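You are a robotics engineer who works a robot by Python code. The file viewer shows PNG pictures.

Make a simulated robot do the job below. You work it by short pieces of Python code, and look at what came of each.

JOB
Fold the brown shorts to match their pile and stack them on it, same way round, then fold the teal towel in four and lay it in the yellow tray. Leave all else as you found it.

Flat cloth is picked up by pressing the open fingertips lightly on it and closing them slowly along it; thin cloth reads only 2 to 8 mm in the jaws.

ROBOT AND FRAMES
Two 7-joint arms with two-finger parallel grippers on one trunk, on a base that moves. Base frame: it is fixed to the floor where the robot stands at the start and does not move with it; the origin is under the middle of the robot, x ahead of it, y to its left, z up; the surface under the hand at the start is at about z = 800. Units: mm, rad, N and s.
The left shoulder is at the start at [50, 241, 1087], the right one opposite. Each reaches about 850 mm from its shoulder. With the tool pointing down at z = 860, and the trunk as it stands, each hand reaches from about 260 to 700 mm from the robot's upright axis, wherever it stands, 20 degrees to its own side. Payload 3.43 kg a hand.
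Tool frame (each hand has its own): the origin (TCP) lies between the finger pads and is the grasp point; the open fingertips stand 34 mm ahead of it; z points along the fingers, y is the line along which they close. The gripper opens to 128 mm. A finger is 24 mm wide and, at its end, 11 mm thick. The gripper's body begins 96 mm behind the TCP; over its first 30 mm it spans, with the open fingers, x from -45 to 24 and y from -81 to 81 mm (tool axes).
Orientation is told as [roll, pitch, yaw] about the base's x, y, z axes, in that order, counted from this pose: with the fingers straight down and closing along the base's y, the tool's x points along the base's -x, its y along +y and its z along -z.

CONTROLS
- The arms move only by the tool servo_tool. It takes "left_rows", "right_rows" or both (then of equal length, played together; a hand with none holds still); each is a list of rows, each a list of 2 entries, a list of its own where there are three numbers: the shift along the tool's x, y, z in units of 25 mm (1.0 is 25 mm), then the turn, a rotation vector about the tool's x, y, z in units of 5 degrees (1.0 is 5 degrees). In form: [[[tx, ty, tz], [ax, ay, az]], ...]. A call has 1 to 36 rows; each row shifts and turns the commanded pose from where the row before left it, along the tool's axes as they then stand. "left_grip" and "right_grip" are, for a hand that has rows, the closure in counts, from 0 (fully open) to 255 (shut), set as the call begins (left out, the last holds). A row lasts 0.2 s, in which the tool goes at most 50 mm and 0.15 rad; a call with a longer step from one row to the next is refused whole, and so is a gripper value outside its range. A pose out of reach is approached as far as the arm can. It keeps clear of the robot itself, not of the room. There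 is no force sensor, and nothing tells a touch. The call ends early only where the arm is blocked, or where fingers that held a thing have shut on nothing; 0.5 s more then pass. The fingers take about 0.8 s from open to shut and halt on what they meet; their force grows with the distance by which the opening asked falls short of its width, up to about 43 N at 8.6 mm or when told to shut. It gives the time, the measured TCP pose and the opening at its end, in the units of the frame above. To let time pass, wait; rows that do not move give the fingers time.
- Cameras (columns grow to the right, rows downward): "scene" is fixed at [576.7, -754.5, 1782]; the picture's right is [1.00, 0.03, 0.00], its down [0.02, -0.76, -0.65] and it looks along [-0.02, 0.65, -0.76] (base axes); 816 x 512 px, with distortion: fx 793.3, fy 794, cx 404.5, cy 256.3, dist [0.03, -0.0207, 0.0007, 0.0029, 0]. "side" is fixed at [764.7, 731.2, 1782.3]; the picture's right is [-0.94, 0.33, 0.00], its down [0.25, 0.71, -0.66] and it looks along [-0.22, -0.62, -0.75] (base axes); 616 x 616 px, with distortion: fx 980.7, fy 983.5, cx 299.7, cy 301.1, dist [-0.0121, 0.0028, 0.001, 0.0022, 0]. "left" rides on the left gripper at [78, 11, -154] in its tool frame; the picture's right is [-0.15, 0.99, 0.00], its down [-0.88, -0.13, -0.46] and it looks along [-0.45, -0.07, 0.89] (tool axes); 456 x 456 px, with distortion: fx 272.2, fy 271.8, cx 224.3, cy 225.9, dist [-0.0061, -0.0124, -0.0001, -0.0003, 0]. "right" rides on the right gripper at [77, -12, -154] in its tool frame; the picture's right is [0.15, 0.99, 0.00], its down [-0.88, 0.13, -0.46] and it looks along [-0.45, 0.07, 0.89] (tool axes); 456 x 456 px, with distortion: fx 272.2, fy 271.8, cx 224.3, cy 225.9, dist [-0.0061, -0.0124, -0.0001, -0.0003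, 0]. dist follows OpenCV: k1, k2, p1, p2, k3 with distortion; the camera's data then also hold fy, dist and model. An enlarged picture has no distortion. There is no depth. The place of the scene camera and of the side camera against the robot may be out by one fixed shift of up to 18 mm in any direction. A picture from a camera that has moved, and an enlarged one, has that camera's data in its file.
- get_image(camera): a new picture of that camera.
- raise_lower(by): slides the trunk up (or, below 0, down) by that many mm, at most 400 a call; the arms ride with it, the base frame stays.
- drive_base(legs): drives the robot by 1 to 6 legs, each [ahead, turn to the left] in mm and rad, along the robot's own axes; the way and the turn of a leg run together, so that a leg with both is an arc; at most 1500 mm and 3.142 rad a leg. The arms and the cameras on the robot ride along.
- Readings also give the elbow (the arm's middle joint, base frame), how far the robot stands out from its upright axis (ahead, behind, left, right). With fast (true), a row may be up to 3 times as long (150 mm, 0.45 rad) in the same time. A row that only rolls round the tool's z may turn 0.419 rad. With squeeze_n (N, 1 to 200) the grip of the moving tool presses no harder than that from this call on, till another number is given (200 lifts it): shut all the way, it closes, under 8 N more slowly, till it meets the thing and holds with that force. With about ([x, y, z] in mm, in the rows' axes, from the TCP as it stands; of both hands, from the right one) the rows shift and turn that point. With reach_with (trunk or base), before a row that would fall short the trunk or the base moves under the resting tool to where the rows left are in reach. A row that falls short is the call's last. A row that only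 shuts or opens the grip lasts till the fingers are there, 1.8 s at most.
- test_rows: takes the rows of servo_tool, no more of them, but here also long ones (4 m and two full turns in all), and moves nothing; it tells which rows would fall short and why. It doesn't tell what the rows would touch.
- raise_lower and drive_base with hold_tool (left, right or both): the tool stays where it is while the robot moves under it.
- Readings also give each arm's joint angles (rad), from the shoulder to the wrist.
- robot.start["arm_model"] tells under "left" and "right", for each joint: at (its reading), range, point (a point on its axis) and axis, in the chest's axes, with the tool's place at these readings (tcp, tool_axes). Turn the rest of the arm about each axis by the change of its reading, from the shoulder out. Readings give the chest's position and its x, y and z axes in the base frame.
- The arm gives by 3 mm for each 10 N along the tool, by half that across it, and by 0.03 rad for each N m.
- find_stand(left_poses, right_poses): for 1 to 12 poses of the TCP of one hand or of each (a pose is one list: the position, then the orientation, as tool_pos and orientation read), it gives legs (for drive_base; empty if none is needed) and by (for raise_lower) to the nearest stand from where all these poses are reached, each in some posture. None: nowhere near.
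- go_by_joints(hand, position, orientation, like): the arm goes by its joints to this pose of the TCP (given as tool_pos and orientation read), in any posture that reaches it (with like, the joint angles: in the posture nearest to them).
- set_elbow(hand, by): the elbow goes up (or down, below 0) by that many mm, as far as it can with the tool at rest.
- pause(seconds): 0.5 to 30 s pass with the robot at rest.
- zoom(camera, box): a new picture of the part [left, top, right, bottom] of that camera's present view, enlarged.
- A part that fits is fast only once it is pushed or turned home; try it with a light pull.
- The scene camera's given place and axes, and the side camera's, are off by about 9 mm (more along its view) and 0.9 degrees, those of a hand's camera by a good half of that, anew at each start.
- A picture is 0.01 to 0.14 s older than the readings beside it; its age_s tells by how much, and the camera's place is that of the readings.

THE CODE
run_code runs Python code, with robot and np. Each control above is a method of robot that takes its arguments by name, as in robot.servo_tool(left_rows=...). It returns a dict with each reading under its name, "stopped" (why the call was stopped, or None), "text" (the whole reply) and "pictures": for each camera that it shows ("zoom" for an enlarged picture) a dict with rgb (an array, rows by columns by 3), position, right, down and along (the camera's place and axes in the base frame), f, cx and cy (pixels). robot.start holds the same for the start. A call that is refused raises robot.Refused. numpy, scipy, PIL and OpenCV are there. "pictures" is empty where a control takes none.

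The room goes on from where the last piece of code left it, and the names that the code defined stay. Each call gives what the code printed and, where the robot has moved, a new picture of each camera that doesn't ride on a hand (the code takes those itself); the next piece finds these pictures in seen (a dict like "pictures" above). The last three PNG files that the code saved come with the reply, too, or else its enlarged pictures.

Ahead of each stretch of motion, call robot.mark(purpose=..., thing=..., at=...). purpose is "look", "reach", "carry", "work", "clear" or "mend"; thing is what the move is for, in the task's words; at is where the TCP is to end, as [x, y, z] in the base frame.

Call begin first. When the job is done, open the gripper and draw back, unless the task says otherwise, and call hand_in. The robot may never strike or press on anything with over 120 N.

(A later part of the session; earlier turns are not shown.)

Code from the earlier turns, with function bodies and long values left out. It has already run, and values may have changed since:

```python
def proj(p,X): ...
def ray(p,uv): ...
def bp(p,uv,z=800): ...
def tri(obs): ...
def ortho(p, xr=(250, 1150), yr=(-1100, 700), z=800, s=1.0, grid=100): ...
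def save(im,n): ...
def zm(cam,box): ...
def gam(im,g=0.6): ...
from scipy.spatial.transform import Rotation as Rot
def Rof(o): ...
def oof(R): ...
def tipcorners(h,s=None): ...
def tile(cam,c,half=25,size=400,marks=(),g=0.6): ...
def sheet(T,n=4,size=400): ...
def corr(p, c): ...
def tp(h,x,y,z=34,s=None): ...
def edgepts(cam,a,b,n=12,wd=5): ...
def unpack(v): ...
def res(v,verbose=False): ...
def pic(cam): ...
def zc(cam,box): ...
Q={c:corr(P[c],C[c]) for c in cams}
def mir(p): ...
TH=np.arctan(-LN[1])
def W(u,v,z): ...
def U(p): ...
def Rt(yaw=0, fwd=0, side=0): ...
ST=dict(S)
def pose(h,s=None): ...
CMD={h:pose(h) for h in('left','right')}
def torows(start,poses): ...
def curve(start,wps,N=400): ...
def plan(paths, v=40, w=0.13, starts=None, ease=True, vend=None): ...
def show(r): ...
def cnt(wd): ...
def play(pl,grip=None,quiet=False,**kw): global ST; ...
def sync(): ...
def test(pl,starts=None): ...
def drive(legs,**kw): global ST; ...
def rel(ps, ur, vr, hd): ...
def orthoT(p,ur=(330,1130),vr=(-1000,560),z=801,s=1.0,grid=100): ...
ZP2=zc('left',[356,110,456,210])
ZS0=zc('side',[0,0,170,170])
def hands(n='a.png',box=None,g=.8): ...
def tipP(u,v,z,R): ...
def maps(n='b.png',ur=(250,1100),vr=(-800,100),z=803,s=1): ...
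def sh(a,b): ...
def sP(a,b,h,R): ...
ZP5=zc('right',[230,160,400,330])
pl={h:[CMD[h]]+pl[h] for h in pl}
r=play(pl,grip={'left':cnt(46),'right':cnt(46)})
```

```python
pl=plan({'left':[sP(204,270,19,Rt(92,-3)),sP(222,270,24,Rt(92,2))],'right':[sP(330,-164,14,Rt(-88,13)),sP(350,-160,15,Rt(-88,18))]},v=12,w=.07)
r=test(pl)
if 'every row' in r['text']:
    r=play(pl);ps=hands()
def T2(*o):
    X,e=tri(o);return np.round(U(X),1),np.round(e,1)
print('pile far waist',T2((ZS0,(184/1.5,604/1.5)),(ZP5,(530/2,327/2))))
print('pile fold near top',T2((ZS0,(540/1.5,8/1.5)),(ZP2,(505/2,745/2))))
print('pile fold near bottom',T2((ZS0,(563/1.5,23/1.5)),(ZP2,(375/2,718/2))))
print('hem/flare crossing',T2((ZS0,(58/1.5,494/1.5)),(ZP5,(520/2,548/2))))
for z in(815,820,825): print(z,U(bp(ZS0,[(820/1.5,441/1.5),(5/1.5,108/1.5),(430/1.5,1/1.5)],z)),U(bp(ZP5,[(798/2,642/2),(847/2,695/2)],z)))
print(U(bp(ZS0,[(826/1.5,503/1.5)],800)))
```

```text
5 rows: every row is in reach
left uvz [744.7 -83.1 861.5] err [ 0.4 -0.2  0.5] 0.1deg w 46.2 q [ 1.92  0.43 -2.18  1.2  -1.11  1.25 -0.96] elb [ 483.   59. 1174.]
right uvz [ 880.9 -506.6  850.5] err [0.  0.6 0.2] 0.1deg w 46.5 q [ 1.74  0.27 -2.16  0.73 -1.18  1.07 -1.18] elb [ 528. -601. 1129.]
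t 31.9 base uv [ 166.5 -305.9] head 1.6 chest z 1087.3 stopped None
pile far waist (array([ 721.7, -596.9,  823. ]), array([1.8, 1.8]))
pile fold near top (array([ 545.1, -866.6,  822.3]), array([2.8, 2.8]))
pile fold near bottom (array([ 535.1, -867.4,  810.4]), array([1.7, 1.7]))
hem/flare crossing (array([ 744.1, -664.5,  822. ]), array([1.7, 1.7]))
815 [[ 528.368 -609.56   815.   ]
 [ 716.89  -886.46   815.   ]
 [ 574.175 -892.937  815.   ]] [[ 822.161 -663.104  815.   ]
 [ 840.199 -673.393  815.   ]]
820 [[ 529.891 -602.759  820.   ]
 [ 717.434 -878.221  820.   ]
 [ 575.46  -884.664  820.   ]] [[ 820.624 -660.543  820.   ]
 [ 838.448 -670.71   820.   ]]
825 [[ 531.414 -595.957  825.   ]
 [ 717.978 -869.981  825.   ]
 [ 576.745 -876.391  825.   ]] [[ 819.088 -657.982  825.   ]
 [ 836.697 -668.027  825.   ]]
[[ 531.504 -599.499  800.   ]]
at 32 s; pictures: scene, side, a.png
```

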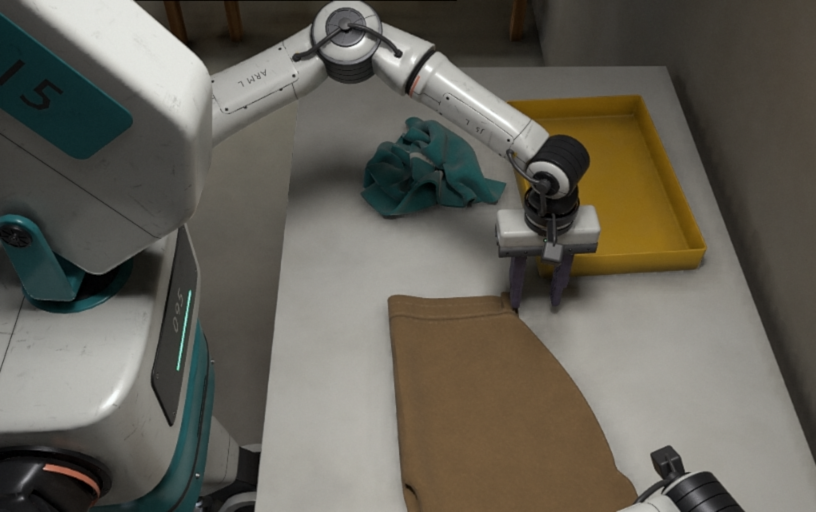

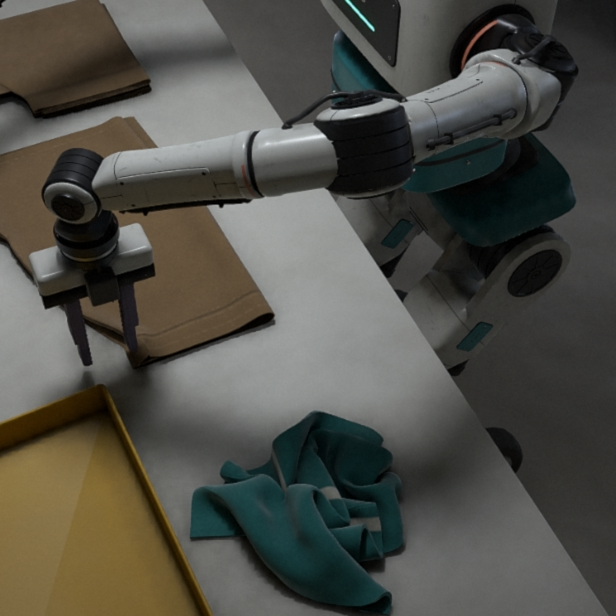

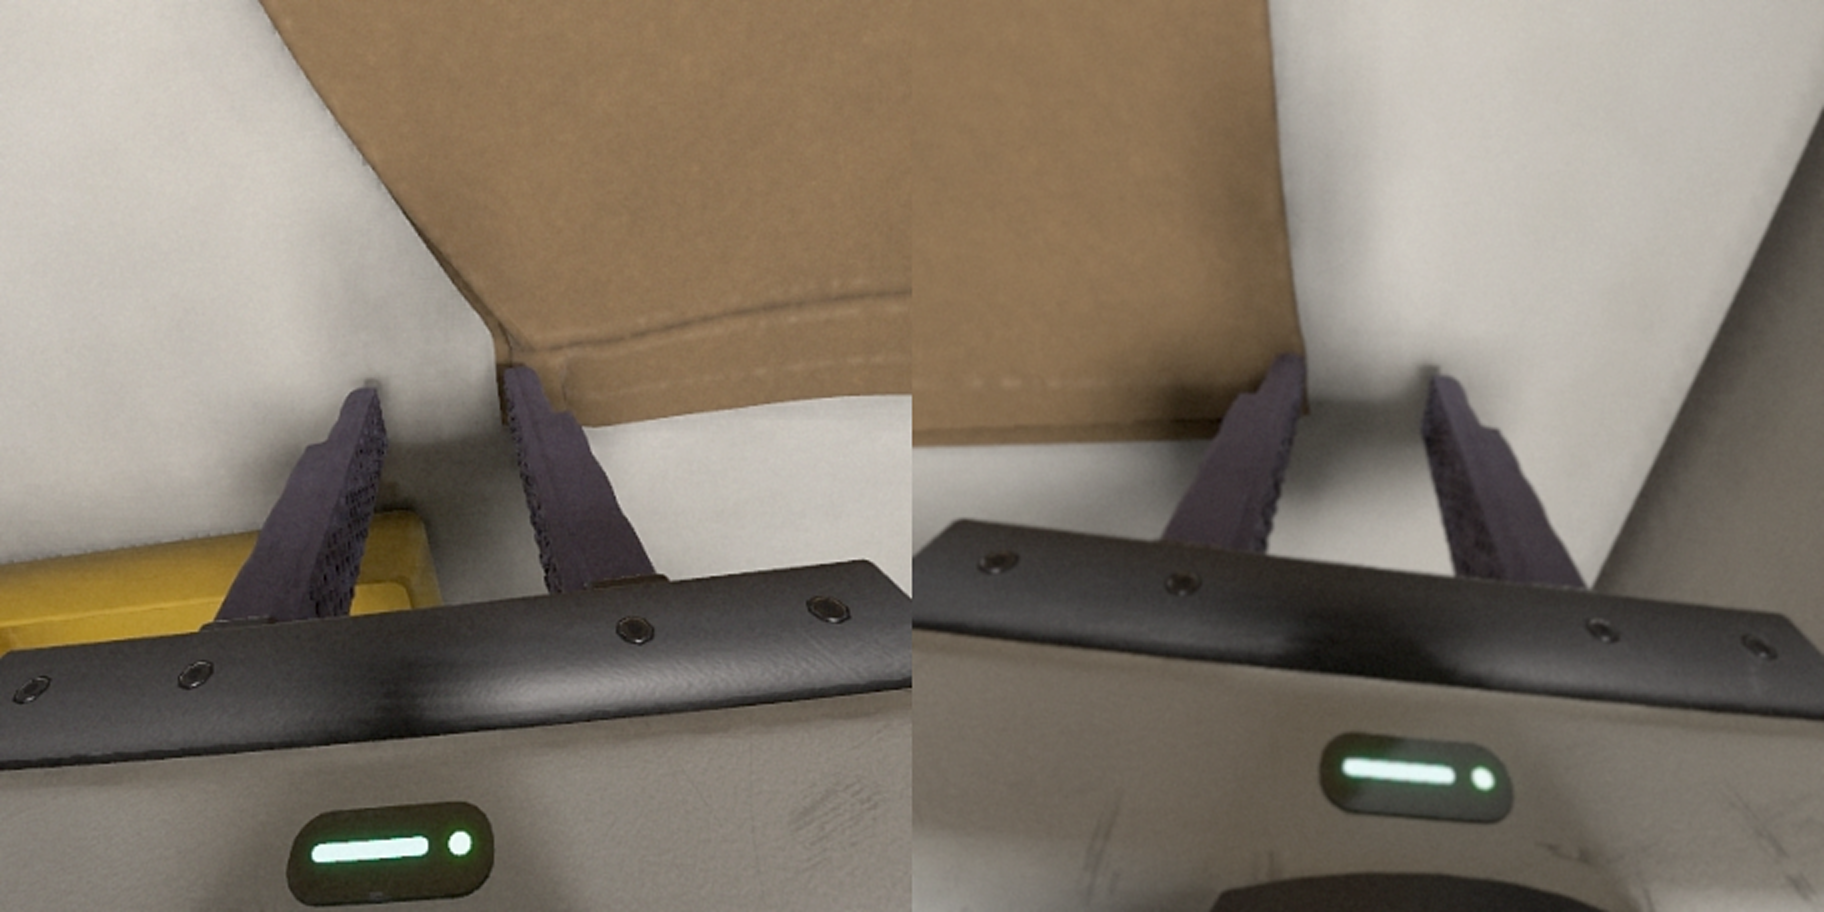

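```python
def inbase(p,u,v,hd):
    Rz=Rot.from_euler('z',TH+np.radians(hd)).as_matrix();q=dict(p);q['position']=(p['position']-W(u,v,0))@Rz
    for k in('right','down','along'): q[k]=p[k]@Rz
    return q
sA=inbase(Q['side'],-0.3,-305.1,-90.5);sB=inbase(Q['side'],166.5,-305.9,1.6);sC=inbase(Q['side'],-0.2,-308.5,0.7)
print('hip cap',tri([(sA,(439,244)),(sB,(535,273))]))
for z in(680,700,720,740,760): print(z,'plate',bp(sA,[(436,178),(487,232),(450,155)],z).round().tolist(),bp(sB,[(575,205),(475,246),(425,192)],z).round().tolist())
print('belly',tri([(sA,(480,101)),(sB,(490,152))]))
zz=zc('side',[366,90,616,340]);save(gam(zz['rgb'],.5),'a.png')
# reach tests
def seq(A,B,tilt):
    g=lambda a,h,R: sP(a,17,h,R)
    L=[rel(sP(230,270,90,Rt(80,0)),166.5,-305.9,1.6),rel(g(262,70,Rt(2.4)),*A),rel(g(262,2,Rt(2.4)),*A),rel(g(262,270,Rt(2.4,0,20)),*A)]
    R_=[rel(sP(330,-160,90,Rt(-80,12)),166.5,-305.9,1.6),rel(g(40,70,Rt(2.4)),*A),rel(g(40,2,Rt(2.4)),*A),rel(g(40,270,Rt(2.4,0,20)),*A)]
    for v,z,t in[(-545,1065,tilt-15),(-700,940,tilt-5),(-848,838,tilt),(-890,880,tilt)]:
        L.append(rel(tipP(795,v+10,z,Rt(2.4,0,t)),*B));R_.append(rel(tipP(573,v,z,Rt(2.4,0,t)),*B))
    return plan({'left':L,'right':R_})
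for A,B,t in[((166,-306,-25),(166,-880,-25),45),((166,-306,-35),(166,-880,-35),45),((166,-306,-30),(166,-940,-30),45)]:
    print(A,B,t);test(seq(A,B,t))
```

```text
hip cap (array([-81.996, 191.188, 655.965]), [4.124552612998377, 4.124552612998452])
680 plate [[38.0, 132.0, 680.0], [-106.0, 118.0, 680.0], [81.0, 82.0, 680.0]] [[-208.0, 114.0, 680.0], [-12.0, 125.0, 680.0], [-3.0, -16.0, 680.0]]
700 plate [[19.0, 144.0, 700.0], [-122.0, 130.0, 700.0], [61.0, 96.0, 700.0]] [[-192.0, 130.0, 700.0], [1.0, 141.0, 700.0], [10.0, 3.0, 700.0]]
720 plate [[0.0, 157.0, 720.0], [-139.0, 143.0, 720.0], [41.0, 109.0, 720.0]] [[-175.0, 146.0, 720.0], [13.0, 157.0, 720.0], [22.0, 21.0, 720.0]]
740 plate [[-19.0, 169.0, 740.0], [-155.0, 156.0, 740.0], [21.0, 122.0, 740.0]] [[-159.0, 162.0, 740.0], [26.0, 173.0, 740.0], [35.0, 39.0, 740.0]]
760 plate [[-38.0, 181.0, 760.0], [-172.0, 168.0, 760.0], [1.0, 136.0, 760.0]] [[-143.0, 178.0, 760.0], [39.0, 188.0, 760.0], [47.0, 57.0, 760.0]]
belly (array([-15.256, 111.333, 864.491]), [5.596595788484293, 5.5965957884842314])
(166, -306, -25) (166, -880, -25) 45
49 rows: left hand would fall short: row 20, 36 (row 20: joint 3, 6 at its end (1 is at the shoulder); short by 21.0 mm and 0.035 rad; no clear posture reaches the last pose from here; it does with the base 100.0 mm ahead and 0.0 to the left; it does with the tool turned by [-0.087, -0.209, -0.14] rad about the base axes; with reach_with the robot looks for a place from which the rows are in reach)
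right hand would fall short: row 21, 22, 23, 24, 25, 26, 27, 28, 29, 30 (row 21: the arm would meet the other arm; short by 17.0 mm and 0.017 rad; another posture of the arm reaches the last pose; with reach_with the robot looks for a place from which the rows are in reach)
(166, -306, -35) (166, -880, -35) 45
50 rows: left hand would fall short: row 25, 26, 27, 28 (row 25: joint 3, 6 at its end (1 is at the shoulder); short by 6.0 mm and 0.0 rad; another posture of the arm reaches the last pose; with reach_with the robot looks for a place from which the rows are in reach)
right hand would fall short: row 13, 14, 15, 16, 17, 18, 20, 21, 22, 23, 24, 25, 26, 27, 28, 29, 30, 31, 32, 33 (row 13: the arm would meet the robot's body; short by 25.0 mm and 0.122 rad; another posture of the arm reaches the last pose; with reach_with the robot looks for a place from which the rows are in reach)
(166, -306, -30) (166, -940, -30) 45
51 rows: left hand would fall short: row 27 (row 27: joint 3, 6 at its end (1 is at the shoulder); short by 10.0 mm and 0.0 rad; another posture of the arm reaches the last pose; with reach_with the robot looks for a place from which the rows are in reach)
right hand would fall short: row 21, 22, 23, 24, 25, 26, 27, 28, 29, 30, 31, 32, 33 (row 21: the arm would meet the robot's body; short by 36.0 mm and 0.017 rad; another posture of the arm reaches the last pose; with reach_with the robot looks for a place from which the rows are in reach)
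at 32 s; pictures: scene, side, a.png
```

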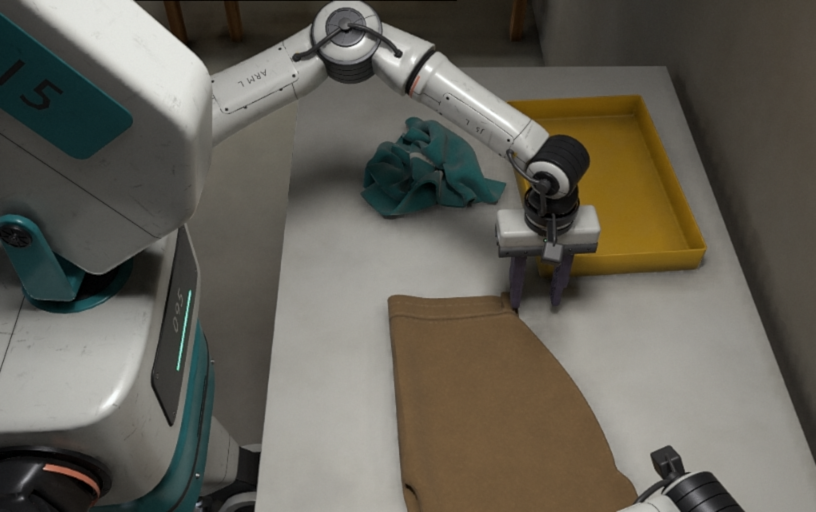

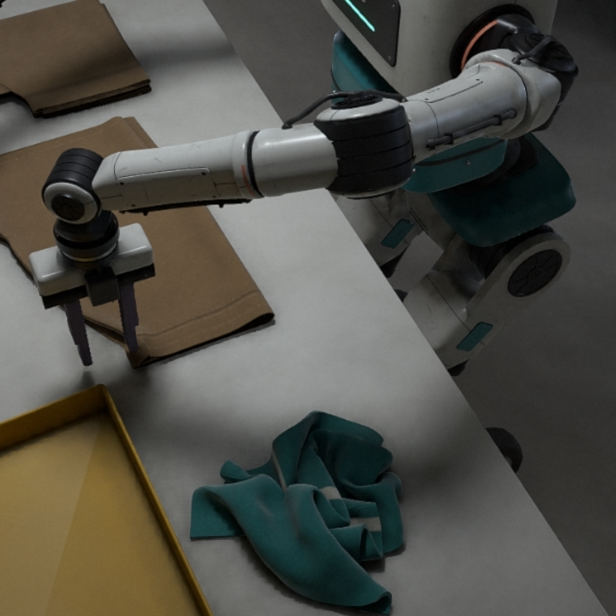

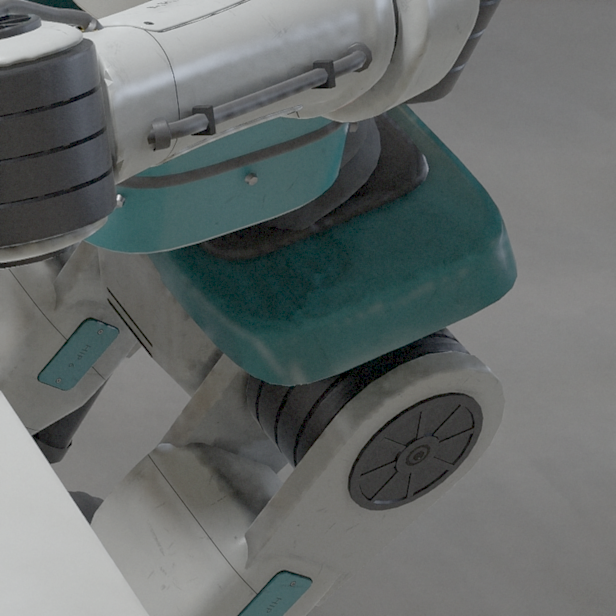

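```python
import re,time
def qtest(pl,starts=None,full=False):
    starts=starts or CMD
    n=len(next(iter(pl.values())));idx=np.unique(np.linspace(0,n-1,min(n,36)).round().astype(int))
    t=robot.test_rows(**{h+'_rows':torows(starts[h],[pl[h][i] for i in idx]) for h in pl})['text']
    if full: return t
    if 'every row' in t: return 'OK'
    out=[]
    for l in t.split('\n'):
        m=re.search(r'(\w+) hand would fall short: row ([\d, ]+) \(row \d+: (.*?); short by ([\d.]+) mm',l)
        if m:
            rs=[int(x) for x in m.group(2).split(',')];out.append('%s %d-%d/%d %s %s'%(m.group(1)[0],rs[0],rs[-1],len(idx),m.group(3).replace(' at its end (1 is at the shoulder)','').replace('the arm would meet','hits'),m.group(4)))
        else: out.append(l[:80])
    return ' | '.join(out)
def seqB(B,tilt,far='left',t0=15):
    near='right' if far=='left' else 'left'
    P_={'left':[rel(sP(230,270,90,Rt(80,0)),166.5,-305.9,1.6)],'right':[rel(sP(330,-160,90,Rt(-80,12)),166.5,-305.9,1.6)]}
    for v,z,t in[(-720,900,0),(-560,1060,min(tilt,tilt-t0+10)),(-700,940,tilt-3),(-848,838,tilt),(-875,870,tilt)]:
        P_[far].append(rel(tipP(795,v+10,z,Rt(2.4,0,t)),*B));P_[near].append(rel(tipP(573,v,z,Rt(2.4,0,t)),*B))
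    return plan(P_)
t_=time.time()
for tilt in(25,40):
  for hd in(-15,-25,-35):
    for vr in(-720,-780,-840):
        print(tilt,hd,vr,qtest(seqB((166,vr,hd),tilt)))
print(time.time()-t_)
```

```text
25 -15 -720 l 29-34/34 the arm is stretched 40.0 | r 20-22/34 hits the robot's body 12.0
25 -15 -780 l 32-35/35 joint 4 34.0 | r 18-23/35 hits the robot's body 12.0
25 -15 -840 l 34-36/36 the arm is stretched 9.0 | r 17-24/36 hits the robot's body 20.0
25 -25 -720 l 33-36/36 the arm is stretched 18.0 | r 19-24/36 hits the robot's body 24.0
25 -25 -780 l 35-36/36 the arm is stretched 17.0 | r 17-24/36 hits the robot's body 9.0
25 -25 -840 r 17-30/36 hits the robot's body 29.0
25 -35 -720 l 35-36/36 the arm is stretched 7.0 | r 18-29/36 hits the robot's body 28.0
25 -35 -780 r 17-30/36 hits the robot's body 38.0
25 -35 -840 l 26-26/36 joint 3, 6 6.0 | r 16-32/36 hits the robot's body 10.0
40 -15 -720 l 26-34/34 hits the other arm 12.0
40 -15 -780 l 30-35/35 joint 4 30.0 | r 19-22/35 hits the robot's body 27.0
40 -15 -840 l 33-35/36 joint 4 34.0 | r 17-23/36 hits the robot's body 20.0
40 -25 -720 l 31-36/36 joint 6 13.0 | r 19-23/36 hits the robot's body 21.0
40 -25 -780 l 33-36/36 the arm is stretched 18.0 | r 18-26/36 hits the robot's body 19.0
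40 -25 -840 l 35-36/36 the arm is stretched 20.0 | r 16-28/36 hits the robot's body 9.0
40 -35 -720 l 33-36/36 the arm is stretched 8.0 | r 18-27/36 hits the robot's body 28.0
40 -35 -780 l 35-36/36 joint 6 8.0 | r 17-29/36 hits the robot's body 30.0
40 -35 -840 l 25-26/36 joint 3, 6 26.0 | r 16-31/36 hits the robot's body 19.0
11.173242330551147
at 32 s; pictures: scene, side
```

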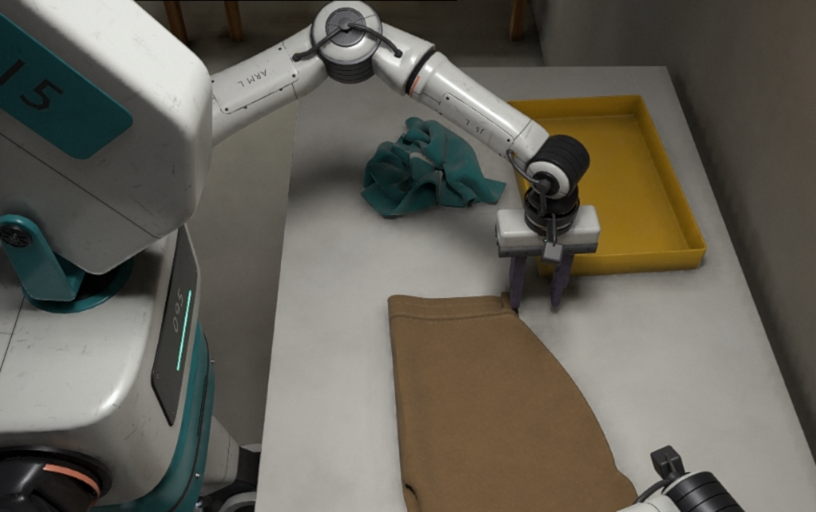

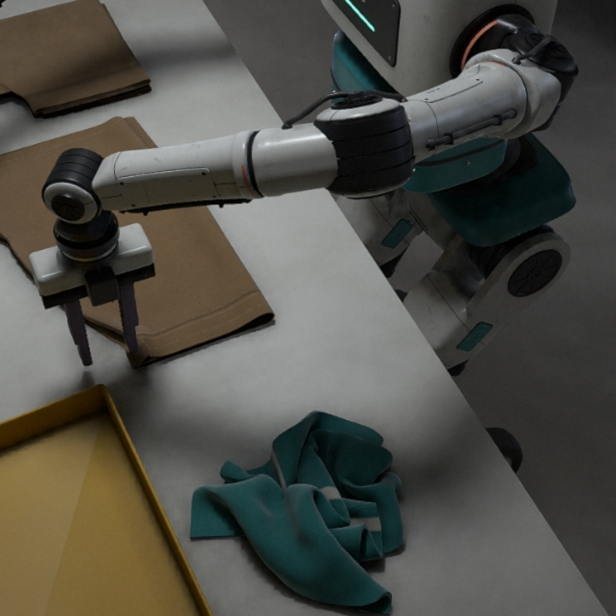

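```python
for tilt in(30,45):
  for hd in(0,10,20,30):
    for vr in(-620,-680,-740,-800):
        print(tilt,hd,vr,qtest(seqB((166,vr,hd),tilt,'right')))
def seqA(A,far,tl,hl=262,dv=0):
    near='right' if far=='left' else 'left'
    P_={'left':[rel(sP(215,265,80,Rt(80,0)),166.5,-305.9,1.6)],'right':[rel(sP(340,-155,70,Rt(-80,15)),166.5,-305.9,1.6)]}
    for b,h,t in[(17,70,0),(17,2,0),(17+dv,hl,tl)]:
        P_[far].append(rel(sP(262,b,h,Rt(2.4,0,t)),*A));P_[near].append(rel(sP(40,b,h,Rt(2.4,0,t)),*A))
    return plan(P_)
for hd in(1.6,10,20,30):
    for tl,dv in((0,0),(25,0),(25,100)): print('A',hd,tl,dv,qtest(seqA((166.5,-305.9,hd),'right',tl,dv=dv)))
```

```text
30 0 -620 l 18-32/32 hits the other arm 21.0 | r 16-31/32 hits the other arm 15.0
30 0 -680 l 26-32/32 hits the robot's body 29.0 | r 14-20/32 the arm is stretched 7.0
30 0 -740 l 28-32/32 hits the robot's body 29.0 | r 13-20/32 the arm is stretched 28.0
30 0 -800 l 30-32/32 hits the robot's body 38.0 | r 11-20/32 the arm is stretched 10.0
30 10 -620 l 15-33/33 hits the robot's body 12.0
30 10 -680 l 25-33/33 hits the robot's body 39.0 | r 20-21/33 the arm is stretched 25.0
30 10 -740 l 26-32/32 hits the robot's body 29.0 | r 17-20/32 joint 4 29.0
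30 10 -800 l 28-32/32 hits the robot's body 39.0 | r 14-20/32 the arm is stretched 21.0
30 20 -620 l 15-35/35 hits the robot's body 30.0
30 20 -680 l 16-34/34 hits the robot's body 10.0
30 20 -740 l 25-34/34 hits the robot's body 10.0 | r 22-22/34 the arm is stretched 10.0
30 20 -800 l 27-33/33 hits the robot's body 38.0 | r 19-21/33 the arm is stretched 17.0
30 30 -620 l 15-36/36 hits the robot's body 19.0
30 30 -680 l 15-36/36 hits the robot's body 9.0
30 30 -740 l 16-35/35 hits the robot's body 15.0
30 30 -800 l 26-35/35 hits the robot's body 28.0
45 0 -620 l 18-33/33 hits the other arm 4.0 | r 18-31/33 hits the other arm 15.0
45 0 -680 l 23-32/32 hits the robot's body 17.0 | r 14-19/32 the arm is stretched 9.0
45 0 -740 l 25-32/32 hits the robot's body 9.0 | r 12-19/32 joint 4 4.0
45 0 -800 l 27-32/32 hits the robot's body 20.0 | r 11-19/32 the arm is stretched 17.0
45 10 -620 l 16-34/34 hits the robot's body 6.0 | r 32-32/34 joint 7 8.0
45 10 -680 l 22-33/33 hits the robot's body 15.0
45 10 -740 l 23-32/32 hits the robot's body 10.0 | r 18-19/32 the arm is stretched 8.0
45 10 -800 l 25-32/32 hits the robot's body 19.0 | r 14-19/32 the arm is stretched 21.0
45 20 -620 l 15-36/36 hits the robot's body 10.0
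45 20 -680 l 16-35/35 hits the robot's body 19.0
45 20 -740 l 23-34/34 hits the robot's body 15.0
45 20 -800 l 25-34/34 hits the robot's body 19.0
45 30 -620 l 15-36/36 hits the robot's body 39.0
45 30 -680 l 16-36/36 hits the robot's body 38.0
45 30 -740 l 17-36/36 hits the robot's body 18.0
45 30 -800 l 23-35/35 hits the robot's body 21.0
A 1.6 0 0 l 19-23/23 hits the other arm 17.0 | r 18-23/23 the arm is stretched 16.0
A 1.6 25 0 l 22-23/24 hits the robot's body 39.0 | r 22-24/24 hits the other arm 6.0
A 1.6 25 100 r 21-24/24 the arm is stretched 20.0
A 10 0 0 l 22-23/24 hits the other arm 6.0 | r 23-24/24 hits the other arm 19.0
A 10 25 0 l 19-24/25 hits the robot's body 10.0
A 10 25 100 OK
A 20 0 0 l 16-26/26 hits the robot's body 6.0
A 20 25 0 l 16-22/26 hits the robot's body 8.0
A 20 25 100 l 16-20/27 hits the robot's body 6.0
A 30 0 0 l 15-28/28 hits the robot's body 12.0
A 30 25 0 l 15-27/28 hits the robot's body 24.0
A 30 25 100 l 14-28/28 hits the robot's body 10.0
at 32 s; pictures: scene, side
```

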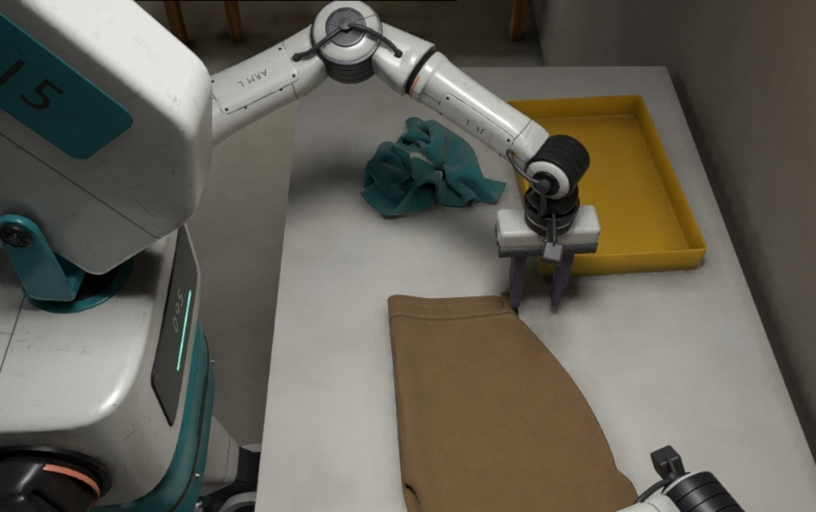

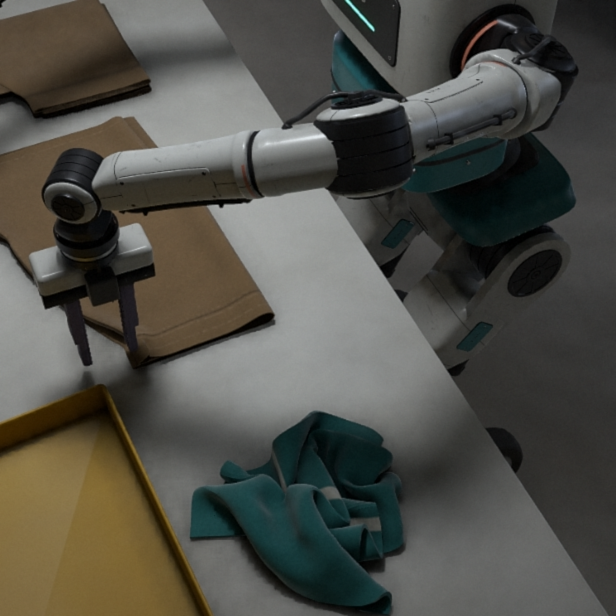

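```python
cur=(166.5,-305.9,1.6)
def seqB2(B,far,fn,ff,tilt,yawf=0,t0=None):
    near='right' if far=='left' else 'left'
    t0=tilt if t0 is None else t0
    P_={'left':[rel(sP(215,265,80,Rt(80,0)),*cur)],'right':[rel(sP(340,-155,70,Rt(-80,15)),*cur)]}
    for v,z,t in[(-570,1055,t0),(-700,945,(t0+tilt)/2),(-848,838,tilt),(-865,865,tilt)]:
        P_[far].append(rel(tipP(800,v+10,z,Rt(2.4+yawf,ff,t)),*B));P_[near].append(rel(tipP(570,v,z,Rt(2.4,fn,t)),*B))
    return plan(P_)
out=[]
for far,hds in(('left',(-10,-20,-30,-40)),('right',(0,10,20,30))):
  for fn,ff in((25,15),(35,25)):
    for hd in hds:
      for vr in((-680,-740,-800) if far=='left' else (-740,-800,-860)):
        r_=qtest(seqB2((166,vr,hd),far,fn,ff,30));print(far,fn,ff,hd,vr,r_)
```

```text
left 25 15 -10 -680 l 22-28/28 hits the robot's body 26.0
left 25 15 -10 -740 l 25-29/29 hits the robot's body 14.0
left 25 15 -10 -800 l 29-31/31 hits the robot's body 19.0 | r 19-19/31 hits the robot's body 19.0
left 25 15 -20 -680 l 27-30/30 the arm is stretched 37.0
left 25 15 -20 -740 l 29-31/31 hits the robot's body 5.0
left 25 15 -20 -800 r 19-21/33 hits the robot's body 25.0
left 25 15 -30 -680 l 30-32/32 the arm is stretched 3.0
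left 25 15 -30 -740 r 20-22/33 hits the robot's body 36.0
left 25 15 -30 -800 r 19-23/35 hits the robot's body 6.0
left 25 15 -40 -680 r 21-22/34 hits the robot's body 27.0
left 25 15 -40 -740 r 20-33/35 hits the robot's body 17.0
left 25 15 -40 -800 l 22-25/36 joint 3, 6 5.0 | r 20-34/36 hits the robot's body 40.0
left 35 25 -10 -680 l 23-27/28 hits the robot's body 5.0
left 35 25 -10 -740 l 26-28/29 hits the robot's body 4.0
left 35 25 -10 -800 r 18-31/31 hits the robot's body 7.0
left 35 25 -20 -680 l 28-29/30 hits the robot's body 29.0
left 35 25 -20 -740 OK
left 35 25 -20 -800 r 19-33/33 hits the robot's body 35.0
left 35 25 -30 -680 r 20-20/32 hits the robot's body 16.0
left 35 25 -30 -740 r 20-29/33 hits the robot's body 39.0
left 35 25 -30 -800 r 19-32/34 hits the robot's body 30.0
left 35 25 -40 -680 r 19-22/34 hits the robot's body 5.0
left 35 25 -40 -740 r 19-23/35 hits the robot's body 25.0
left 35 25 -40 -800 l 22-25/36 joint 1, 3, 6 4.0 | r 19-35/36 hits the robot's body 39.0
right 25 15 0 -740 l 23-27/27 hits the robot's body 17.0 | r 14-15/27 hits the robot's body 11.0
right 25 15 0 -800 l 25-26/27 hits the robot's body 17.0 | r 13-16/27 hits the robot's body 31.0
right 25 15 0 -860 r 13-17/29 hits the robot's body 39.0
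right 25 15 10 -740 l 22-27/27 hits the robot's body 38.0
right 25 15 10 -800 l 24-27/27 hits the robot's body 39.0 | r 14-15/27 hits the robot's body 4.0
right 25 15 10 -860 l 25-26/27 hits the robot's body 10.0 | r 12-15/27 hits the robot's body 36.0
right 25 15 20 -740 l 21-27/28 hits the robot's body 23.0
right 25 15 20 -800 l 23-27/28 hits the robot's body 18.0
right 25 15 20 -860 l 25-27/28 hits the robot's body 20.0
right 25 15 30 -740 l 20-29/29 hits the robot's body 28.0
right 25 15 30 -800 l 23-29/29 hits the robot's body 38.0
right 25 15 30 -860 l 25-28/29 hits the robot's body 40.0
right 35 25 0 -740 l 23-26/27 hits the robot's body 17.0
right 35 25 0 -800 l 26-26/28 hits the robot's body 29.0 | r 14-16/28 hits the robot's body 18.0
right 35 25 0 -860 r 13-17/29 hits the robot's body 12.0
right 35 25 10 -740 l 23-28/28 hits the robot's body 29.0
right 35 25 10 -800 l 24-26/27 hits the robot's body 30.0
right 35 25 10 -860 l 27-27/28 hits the robot's body 23.0 | r 13-16/28 hits the robot's body 10.0
right 35 25 20 -740 l 23-29/29 hits the robot's body 38.0
right 35 25 20 -800 l 24-29/29 hits the robot's body 10.0
right 35 25 20 -860 l 26-29/29 hits the robot's body 8.0
right 35 25 30 -740 l 22-30/30 hits the robot's body 24.0
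right 35 25 30 -800 l 24-29/30 hits the robot's body 19.0
right 35 25 30 -860 l 26-29/30 hits the robot's body 18.0
at 32 s; pictures: scene, side
```

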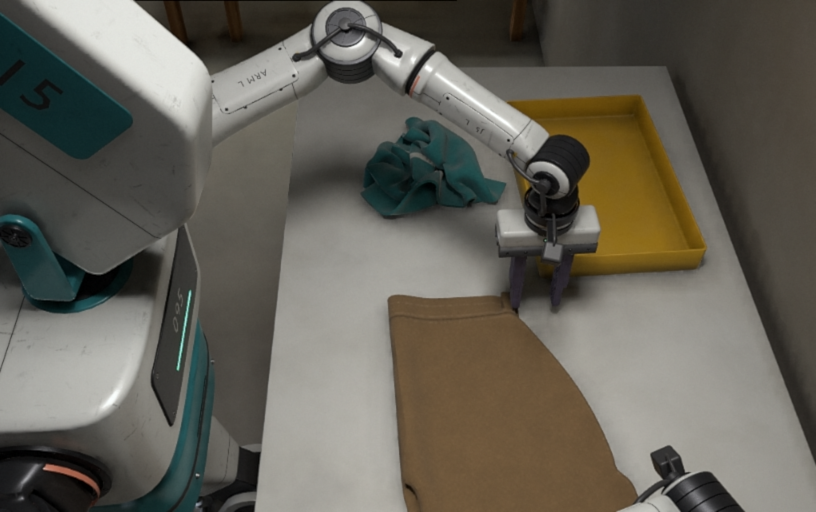

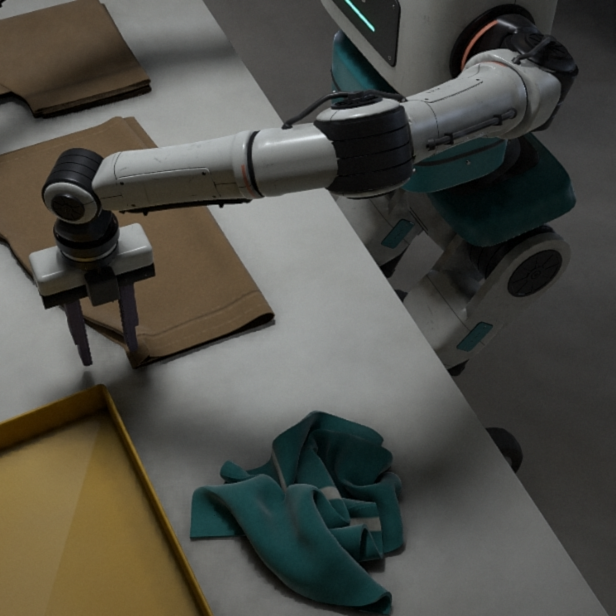

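```python
def seqAB(A,B,fn,ff,t0,t1,v0=-572):
    P_={'left':[rel(sP(215,250,70,Rt(80,2)),*cur)],'right':[rel(sP(335,-150,65,Rt(-80,18)),*cur)]}
    def add(pl,pr): P_['left'].append(pl);P_['right'].append(pr)
    add(rel(sP(265,17,60,Rt(2.4,ff)),*A),rel(sP(36,17,60,Rt(2.4,fn)),*A))
    add(rel(sP(265,17,2,Rt(2.4,ff)),*A),rel(sP(36,17,2,Rt(2.4,fn)),*A))
    add(rel(sP(265,50,150,Rt(2.4,ff,15)),*A),rel(sP(36,50,150,Rt(2.4,fn,15)),*A))
    for v,z,t in[(v0,1062,t0),(-700,945,(t0+t1)/2),(-848,838,t1),(-862,868,t1)]:
        add(rel(tipP(800,v+4,z,Rt(1,ff,t)),*B),rel(tipP(571,v,z,Rt(1,fn,t)),*B))
    return plan(P_)
for fn,ff,t0,t1 in((20,15,48,30),(28,22,45,30),(28,22,50,38),(35,25,45,35)):
    for hd in(-15,-22,-29):
        print(fn,ff,t0,t1,hd,[(vr,qtest(seqAB((166.5,-306,hd),(166,vr,hd),fn,ff,t0,t1))) for vr in(-700,-740,-780,-820)])
```

```text
20 15 48 30 -15 [(-700, "l 31-36/36 hits the robot's body 26.0"), (-740, "l 33-36/36 hits the robot's body 34.0"), (-780, "l 34-36/36 hits the robot's body 12.0"), (-820, 'OK')]
20 15 48 30 -22 [(-700, "l 33-36/36 hits the robot's body 22.0"), (-740, 'l 35-36/36 the arm is stretched 24.0'), (-780, 'OK'), (-820, "r 25-26/36 hits the robot's body 9.0")]
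20 15 48 30 -29 [(-700, 'l 35-36/36 the arm is stretched 21.0'), (-740, 'OK'), (-780, "r 25-26/36 hits the robot's body 7.0"), (-820, "r 25-28/36 hits the robot's body 25.0")]
28 22 45 30 -15 [(-700, "l 32-36/36 hits the robot's body 12.0"), (-740, "l 34-36/36 hits the robot's body 28.0"), (-780, 'OK'), (-820, 'OK')]
28 22 45 30 -22 [(-700, "l 34-36/36 hits the robot's body 18.0"), (-740, 'OK'), (-780, 'OK'), (-820, "r 25-27/36 hits the robot's body 30.0")]
28 22 45 30 -29 [(-700, 'OK'), (-740, 'OK'), (-780, "r 25-27/36 hits the robot's body 19.0"), (-820, "r 25-28/36 hits the robot's body 33.0")]
28 22 50 38 -15 [(-700, "l 31-36/36 hits the robot's body 10.0"), (-740, "l 33-36/36 hits the robot's body 29.0"), (-780, "l 34-36/36 hits the robot's body 15.0"), (-820, 'OK')]
28 22 50 38 -22 [(-700, "l 33-36/36 hits the robot's body 16.0"), (-740, "l 34-36/36 hits the robot's body 4.0"), (-780, 'OK'), (-820, "r 25-26/36 hits the robot's body 16.0")]
28 22 50 38 -29 [(-700, 'l 35-36/36 the arm is stretched 23.0'), (-740, 'OK'), (-780, "r 26-26/36 hits the robot's body 29.0"), (-820, "r 25-28/36 hits the robot's body 20.0")]
35 25 45 35 -15 [(-700, "l 32-36/36 hits the robot's body 16.0"), (-740, "l 34-36/36 hits the robot's body 37.0"), (-780, "l 35-35/36 hits the robot's body 6.0"), (-820, "r 26-26/36 hits the robot's body 35.0")]
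35 25 45 35 -22 [(-700, "l 34-36/36 hits the robot's body 27.0"), (-740, 'OK'), (-780, 'OK'), (-820, "r 25-27/36 hits the robot's body 40.0")]
35 25 45 35 -29 [(-700, 'OK'), (-740, "r 25-27/36 hits the robot's body 15.0"), (-780, "r 24-28/36 hits the robot's body 10.0"), (-820, "r 24-30/36 hits the robot's body 14.0")]
at 32 s; pictures: scene, side
```

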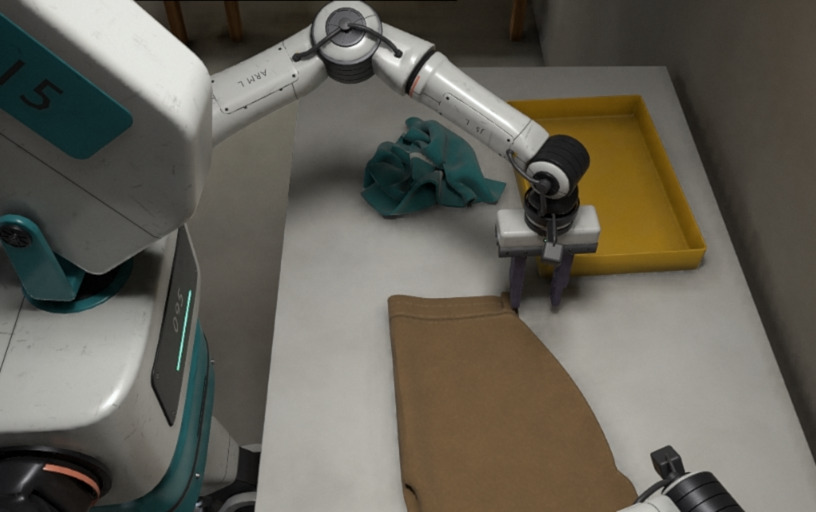

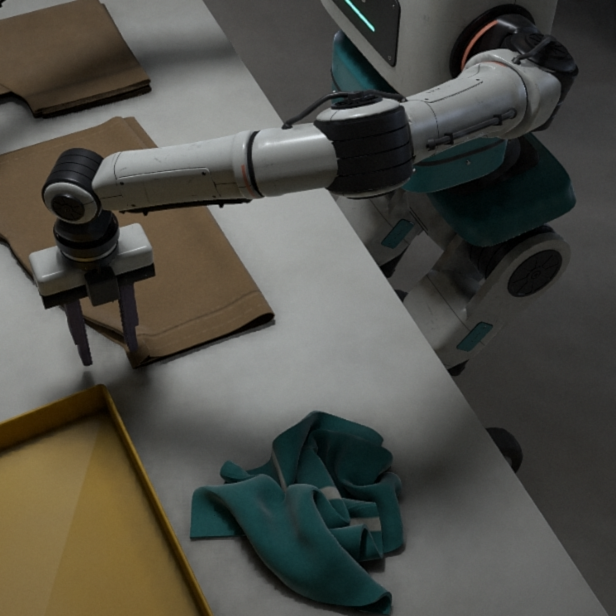

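```python
fn,ff=26,20;A=(166.5,-306,-28)
print(qtest(seqAB(A,(166,-725,-28),fn,ff,45,32)))
robot.mark(purpose='reach',thing='brown shorts',at=sP(265,17,2,Rt(2.4,ff))[0].tolist())
pl=plan({'left':[sP(218,272,62,Rt(88,3)),rel(sP(265,17,85,Rt(2.4,ff)),*A)],'right':[sP(340,-155,58,Rt(-84,18)),rel(sP(36,17,85,Rt(2.4,fn)),*A)]},v=44)
t=qtest(pl);print(t)
if t=='OK':
    r=play(pl,grip={'left':cnt(54),'right':cnt(54)})
    if not r['stopped']:
        drive([[0,TH+np.radians(-28)-ST['robot x, y, heading'][2]]])
    maps();ps=hands()
```

```text
OK
OK
left uvz [720.3 -23.3 920.1] err [ 0.3 -0.   0.2] 0.4deg w 54.2 q [ 2.12  0.68 -2.17  1.66 -1.52  1.24 -1.7 ] elb [ 426.  127. 1208.]
right uvz [ 523.  -146.   918.4] err [-0.1  0.3 -0.2] 0.2deg w 54.6 q [ 2.22 -0.18 -1.89  1.82 -1.49  0.98 -1.66] elb [ 466. -463. 1266.]
t 36.1 base uv [ 166.5 -305.9] head 1.6 chest z 1087.3 stopped None
left uvz [ 786.5 -331.3  919.9] err [0. 0. 0.] 0.0deg w 54.2 q [ 2.12  0.68 -2.17  1.66 -1.52  1.24 -1.71] elb [ 605.  -56. 1208.]
right uvz [ 554.3 -340.8  918.7] err [0. 0. 0.] 0.0deg w 54.6 q [ 2.22 -0.18 -1.88  1.82 -1.49  0.98 -1.66] elb [ 350. -590. 1266.]
t 38.0 base uv [ 166.3 -303.5] head -27.8 chest z 1087.3 stopped None
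at 38 s; pictures: scene, side, b.png, a.png
```

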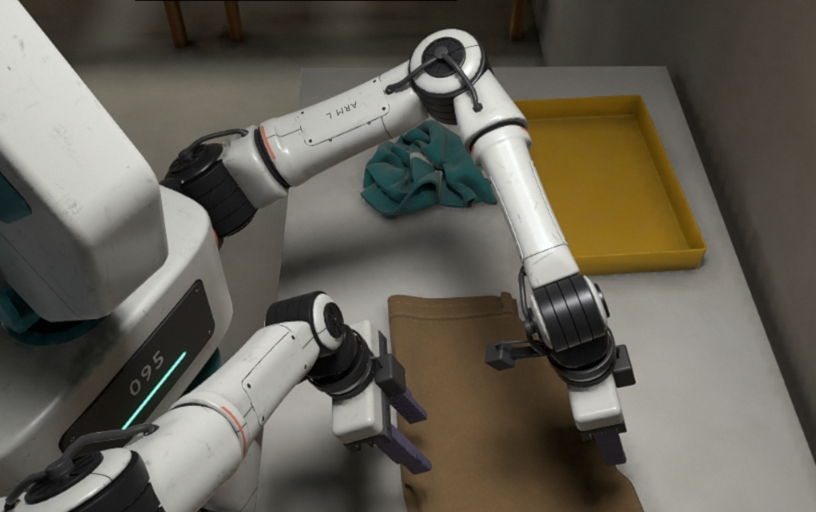

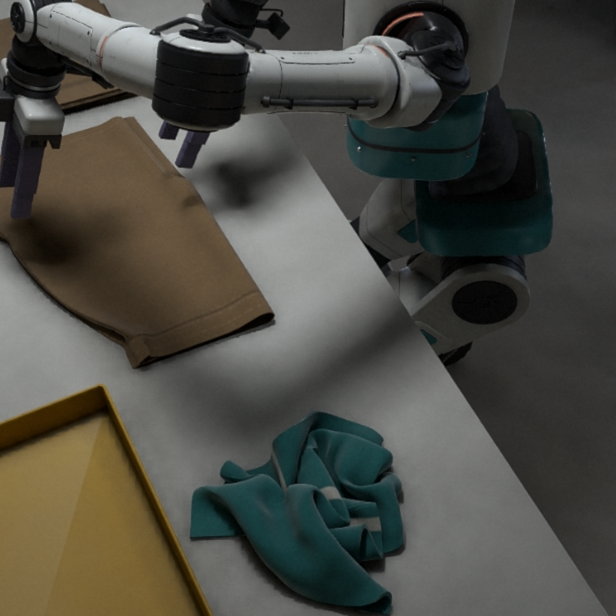

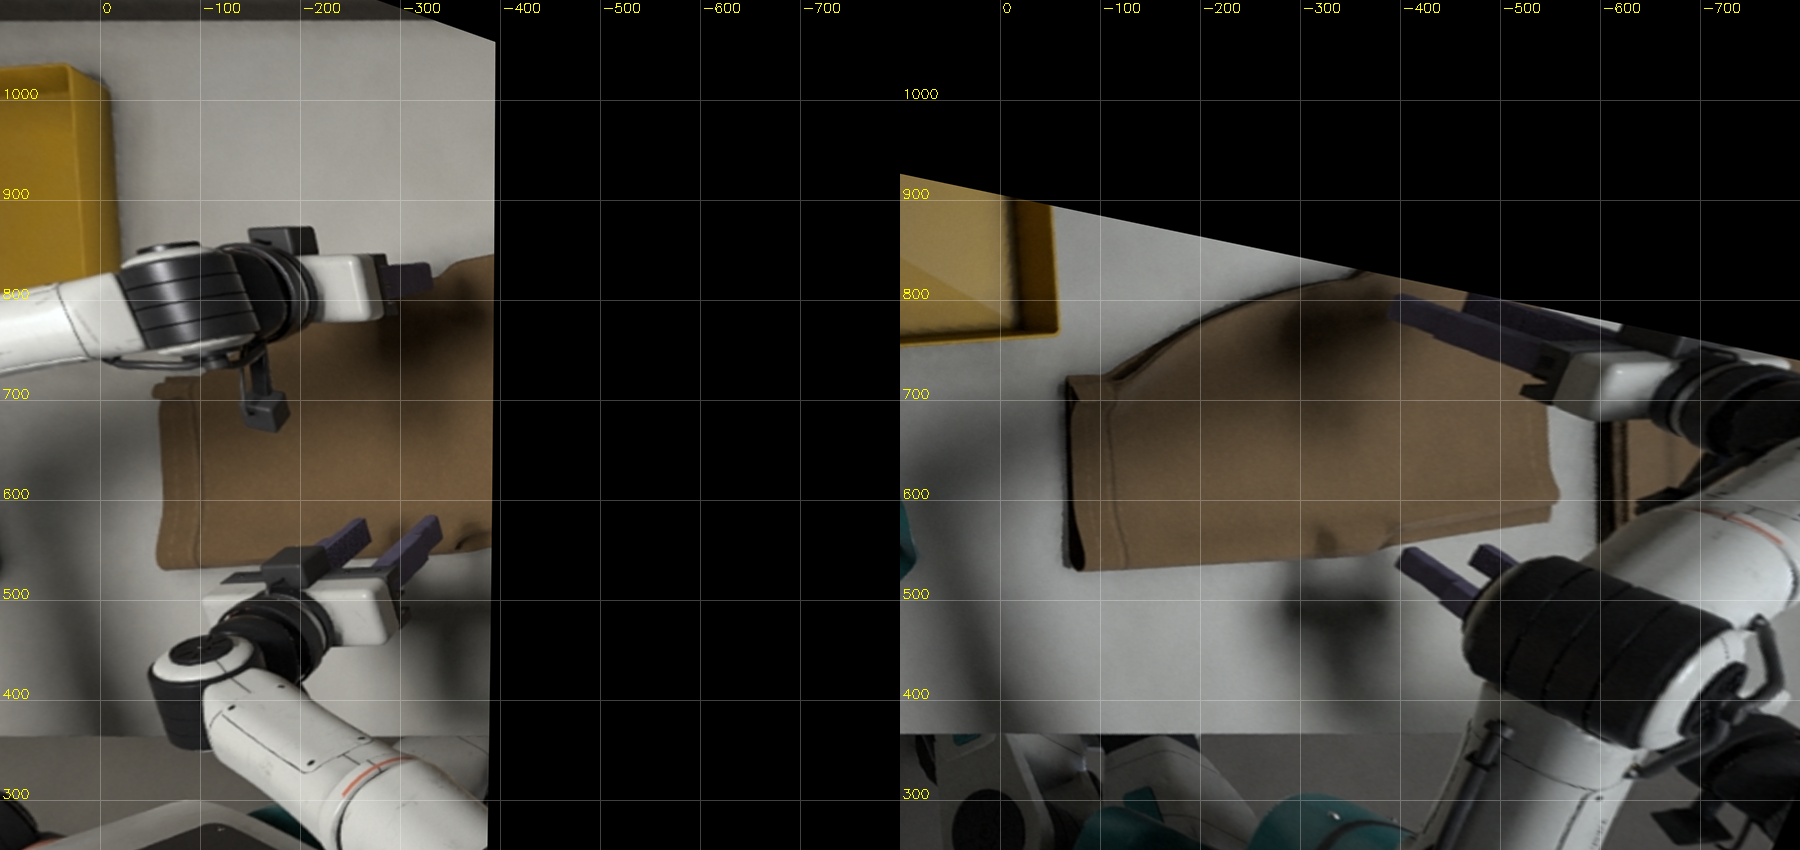

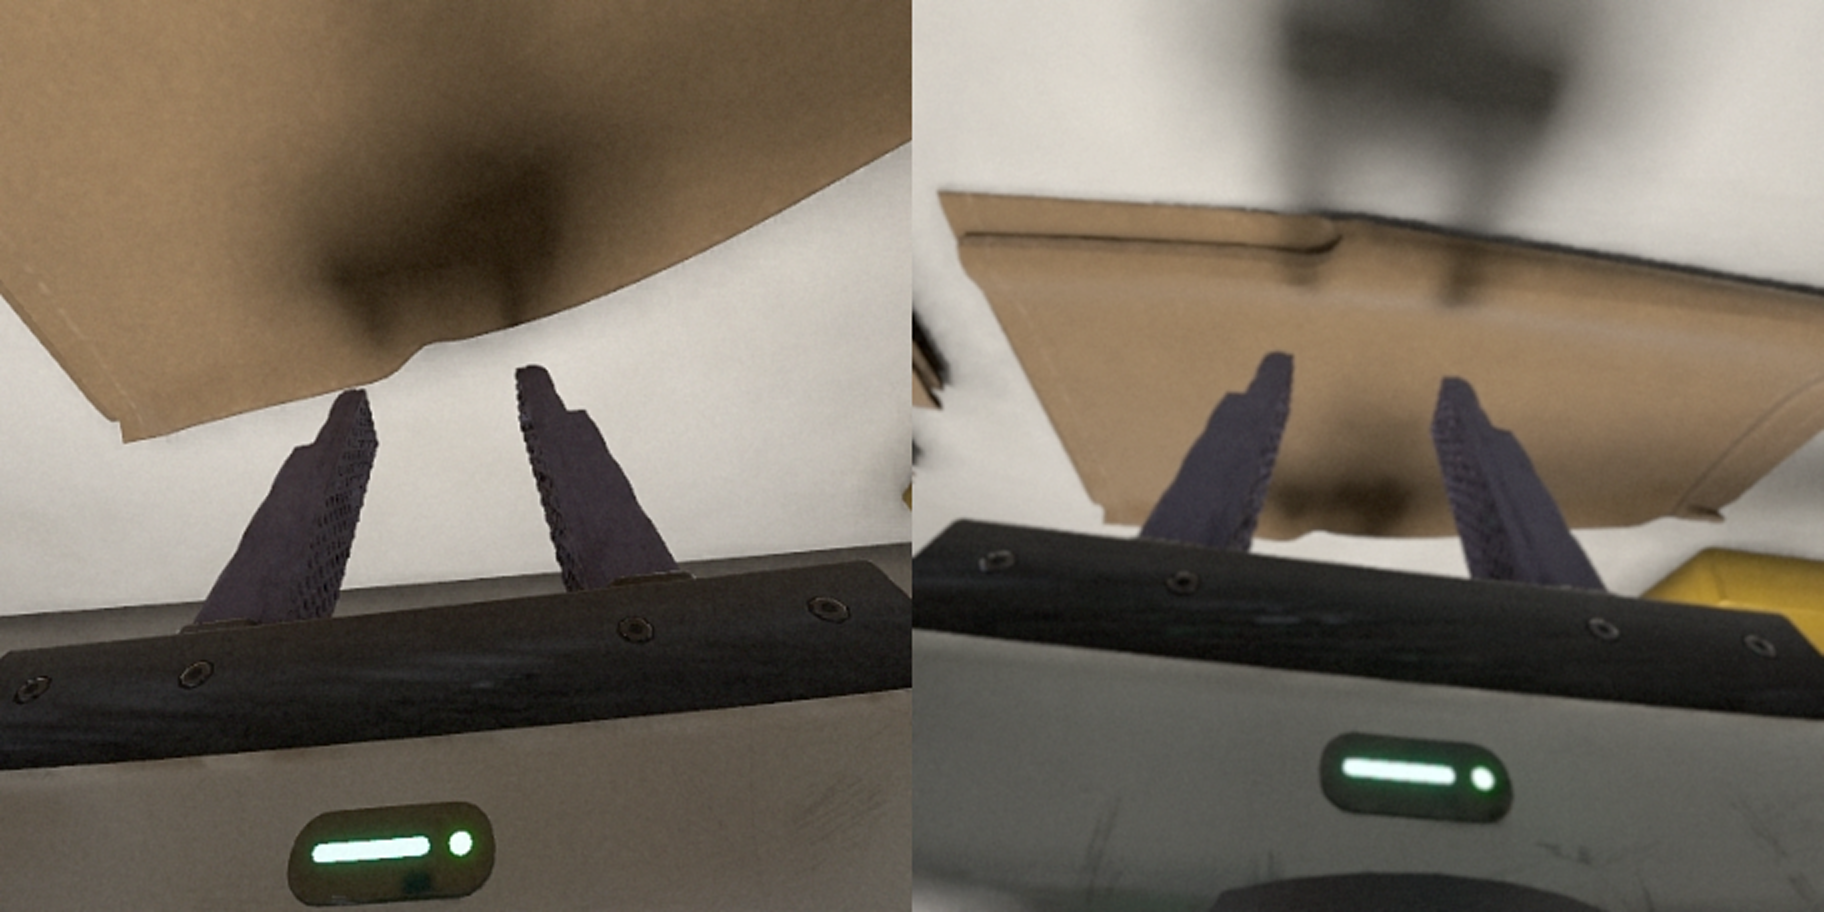

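```python
save(np.hstack([orthoT(ps[0],ur=(500,900),vr=(-580,-180),s=2,grid=50,z=806),orthoT(ps[1],ur=(500,900),vr=(-580,-180),s=2,grid=50,z=806)]),'c.png')
def cP(u,v,z,R,sx=1):
    # pose whose low fingertip corner (tool +x side) is at u,v,z
    return (W(u,v,z)-R@np.array([11*sx,0,34.]),R)
gl=sh(258,17);gr=sh(47,17);print(gl,gr)
pl=plan({'left':[cP(*gl,825,Rt(2.4,ff)),cP(*gl,802.5,Rt(2.4,ff))],'right':[cP(*gr,825,Rt(2.4,fn)),cP(*gr,802.5,Rt(2.4,fn))]},v=20)
t=qtest(pl);print(t)
if t=='OK':
    r=play(pl);ps=hands(box=[130,110,320,300])
```

```text
[ 792.062 -334.211] [ 581.247 -343.047]
OK
left uvz [ 791.  -334.5  841.2] err [ 0.2 -0.7  3. ] 0.3deg w 54.2 q [ 1.93  0.67 -2.17  1.65 -1.68  1.14 -1.63] elb [ 621.  -67. 1166.]
right uvz [ 576.5 -343.   840.5] err [ 0.3 -0.4  2.6] 0.4deg w 54.6 q [ 2.03 -0.26 -2.02  1.74 -1.71  0.92 -1.58] elb [ 381. -582. 1211.]
t 39.7 base uv [ 166.3 -303.5] head -27.9 chest z 1087.4 stopped None
at 40 s; pictures: scene, side, c.png, a.png
```

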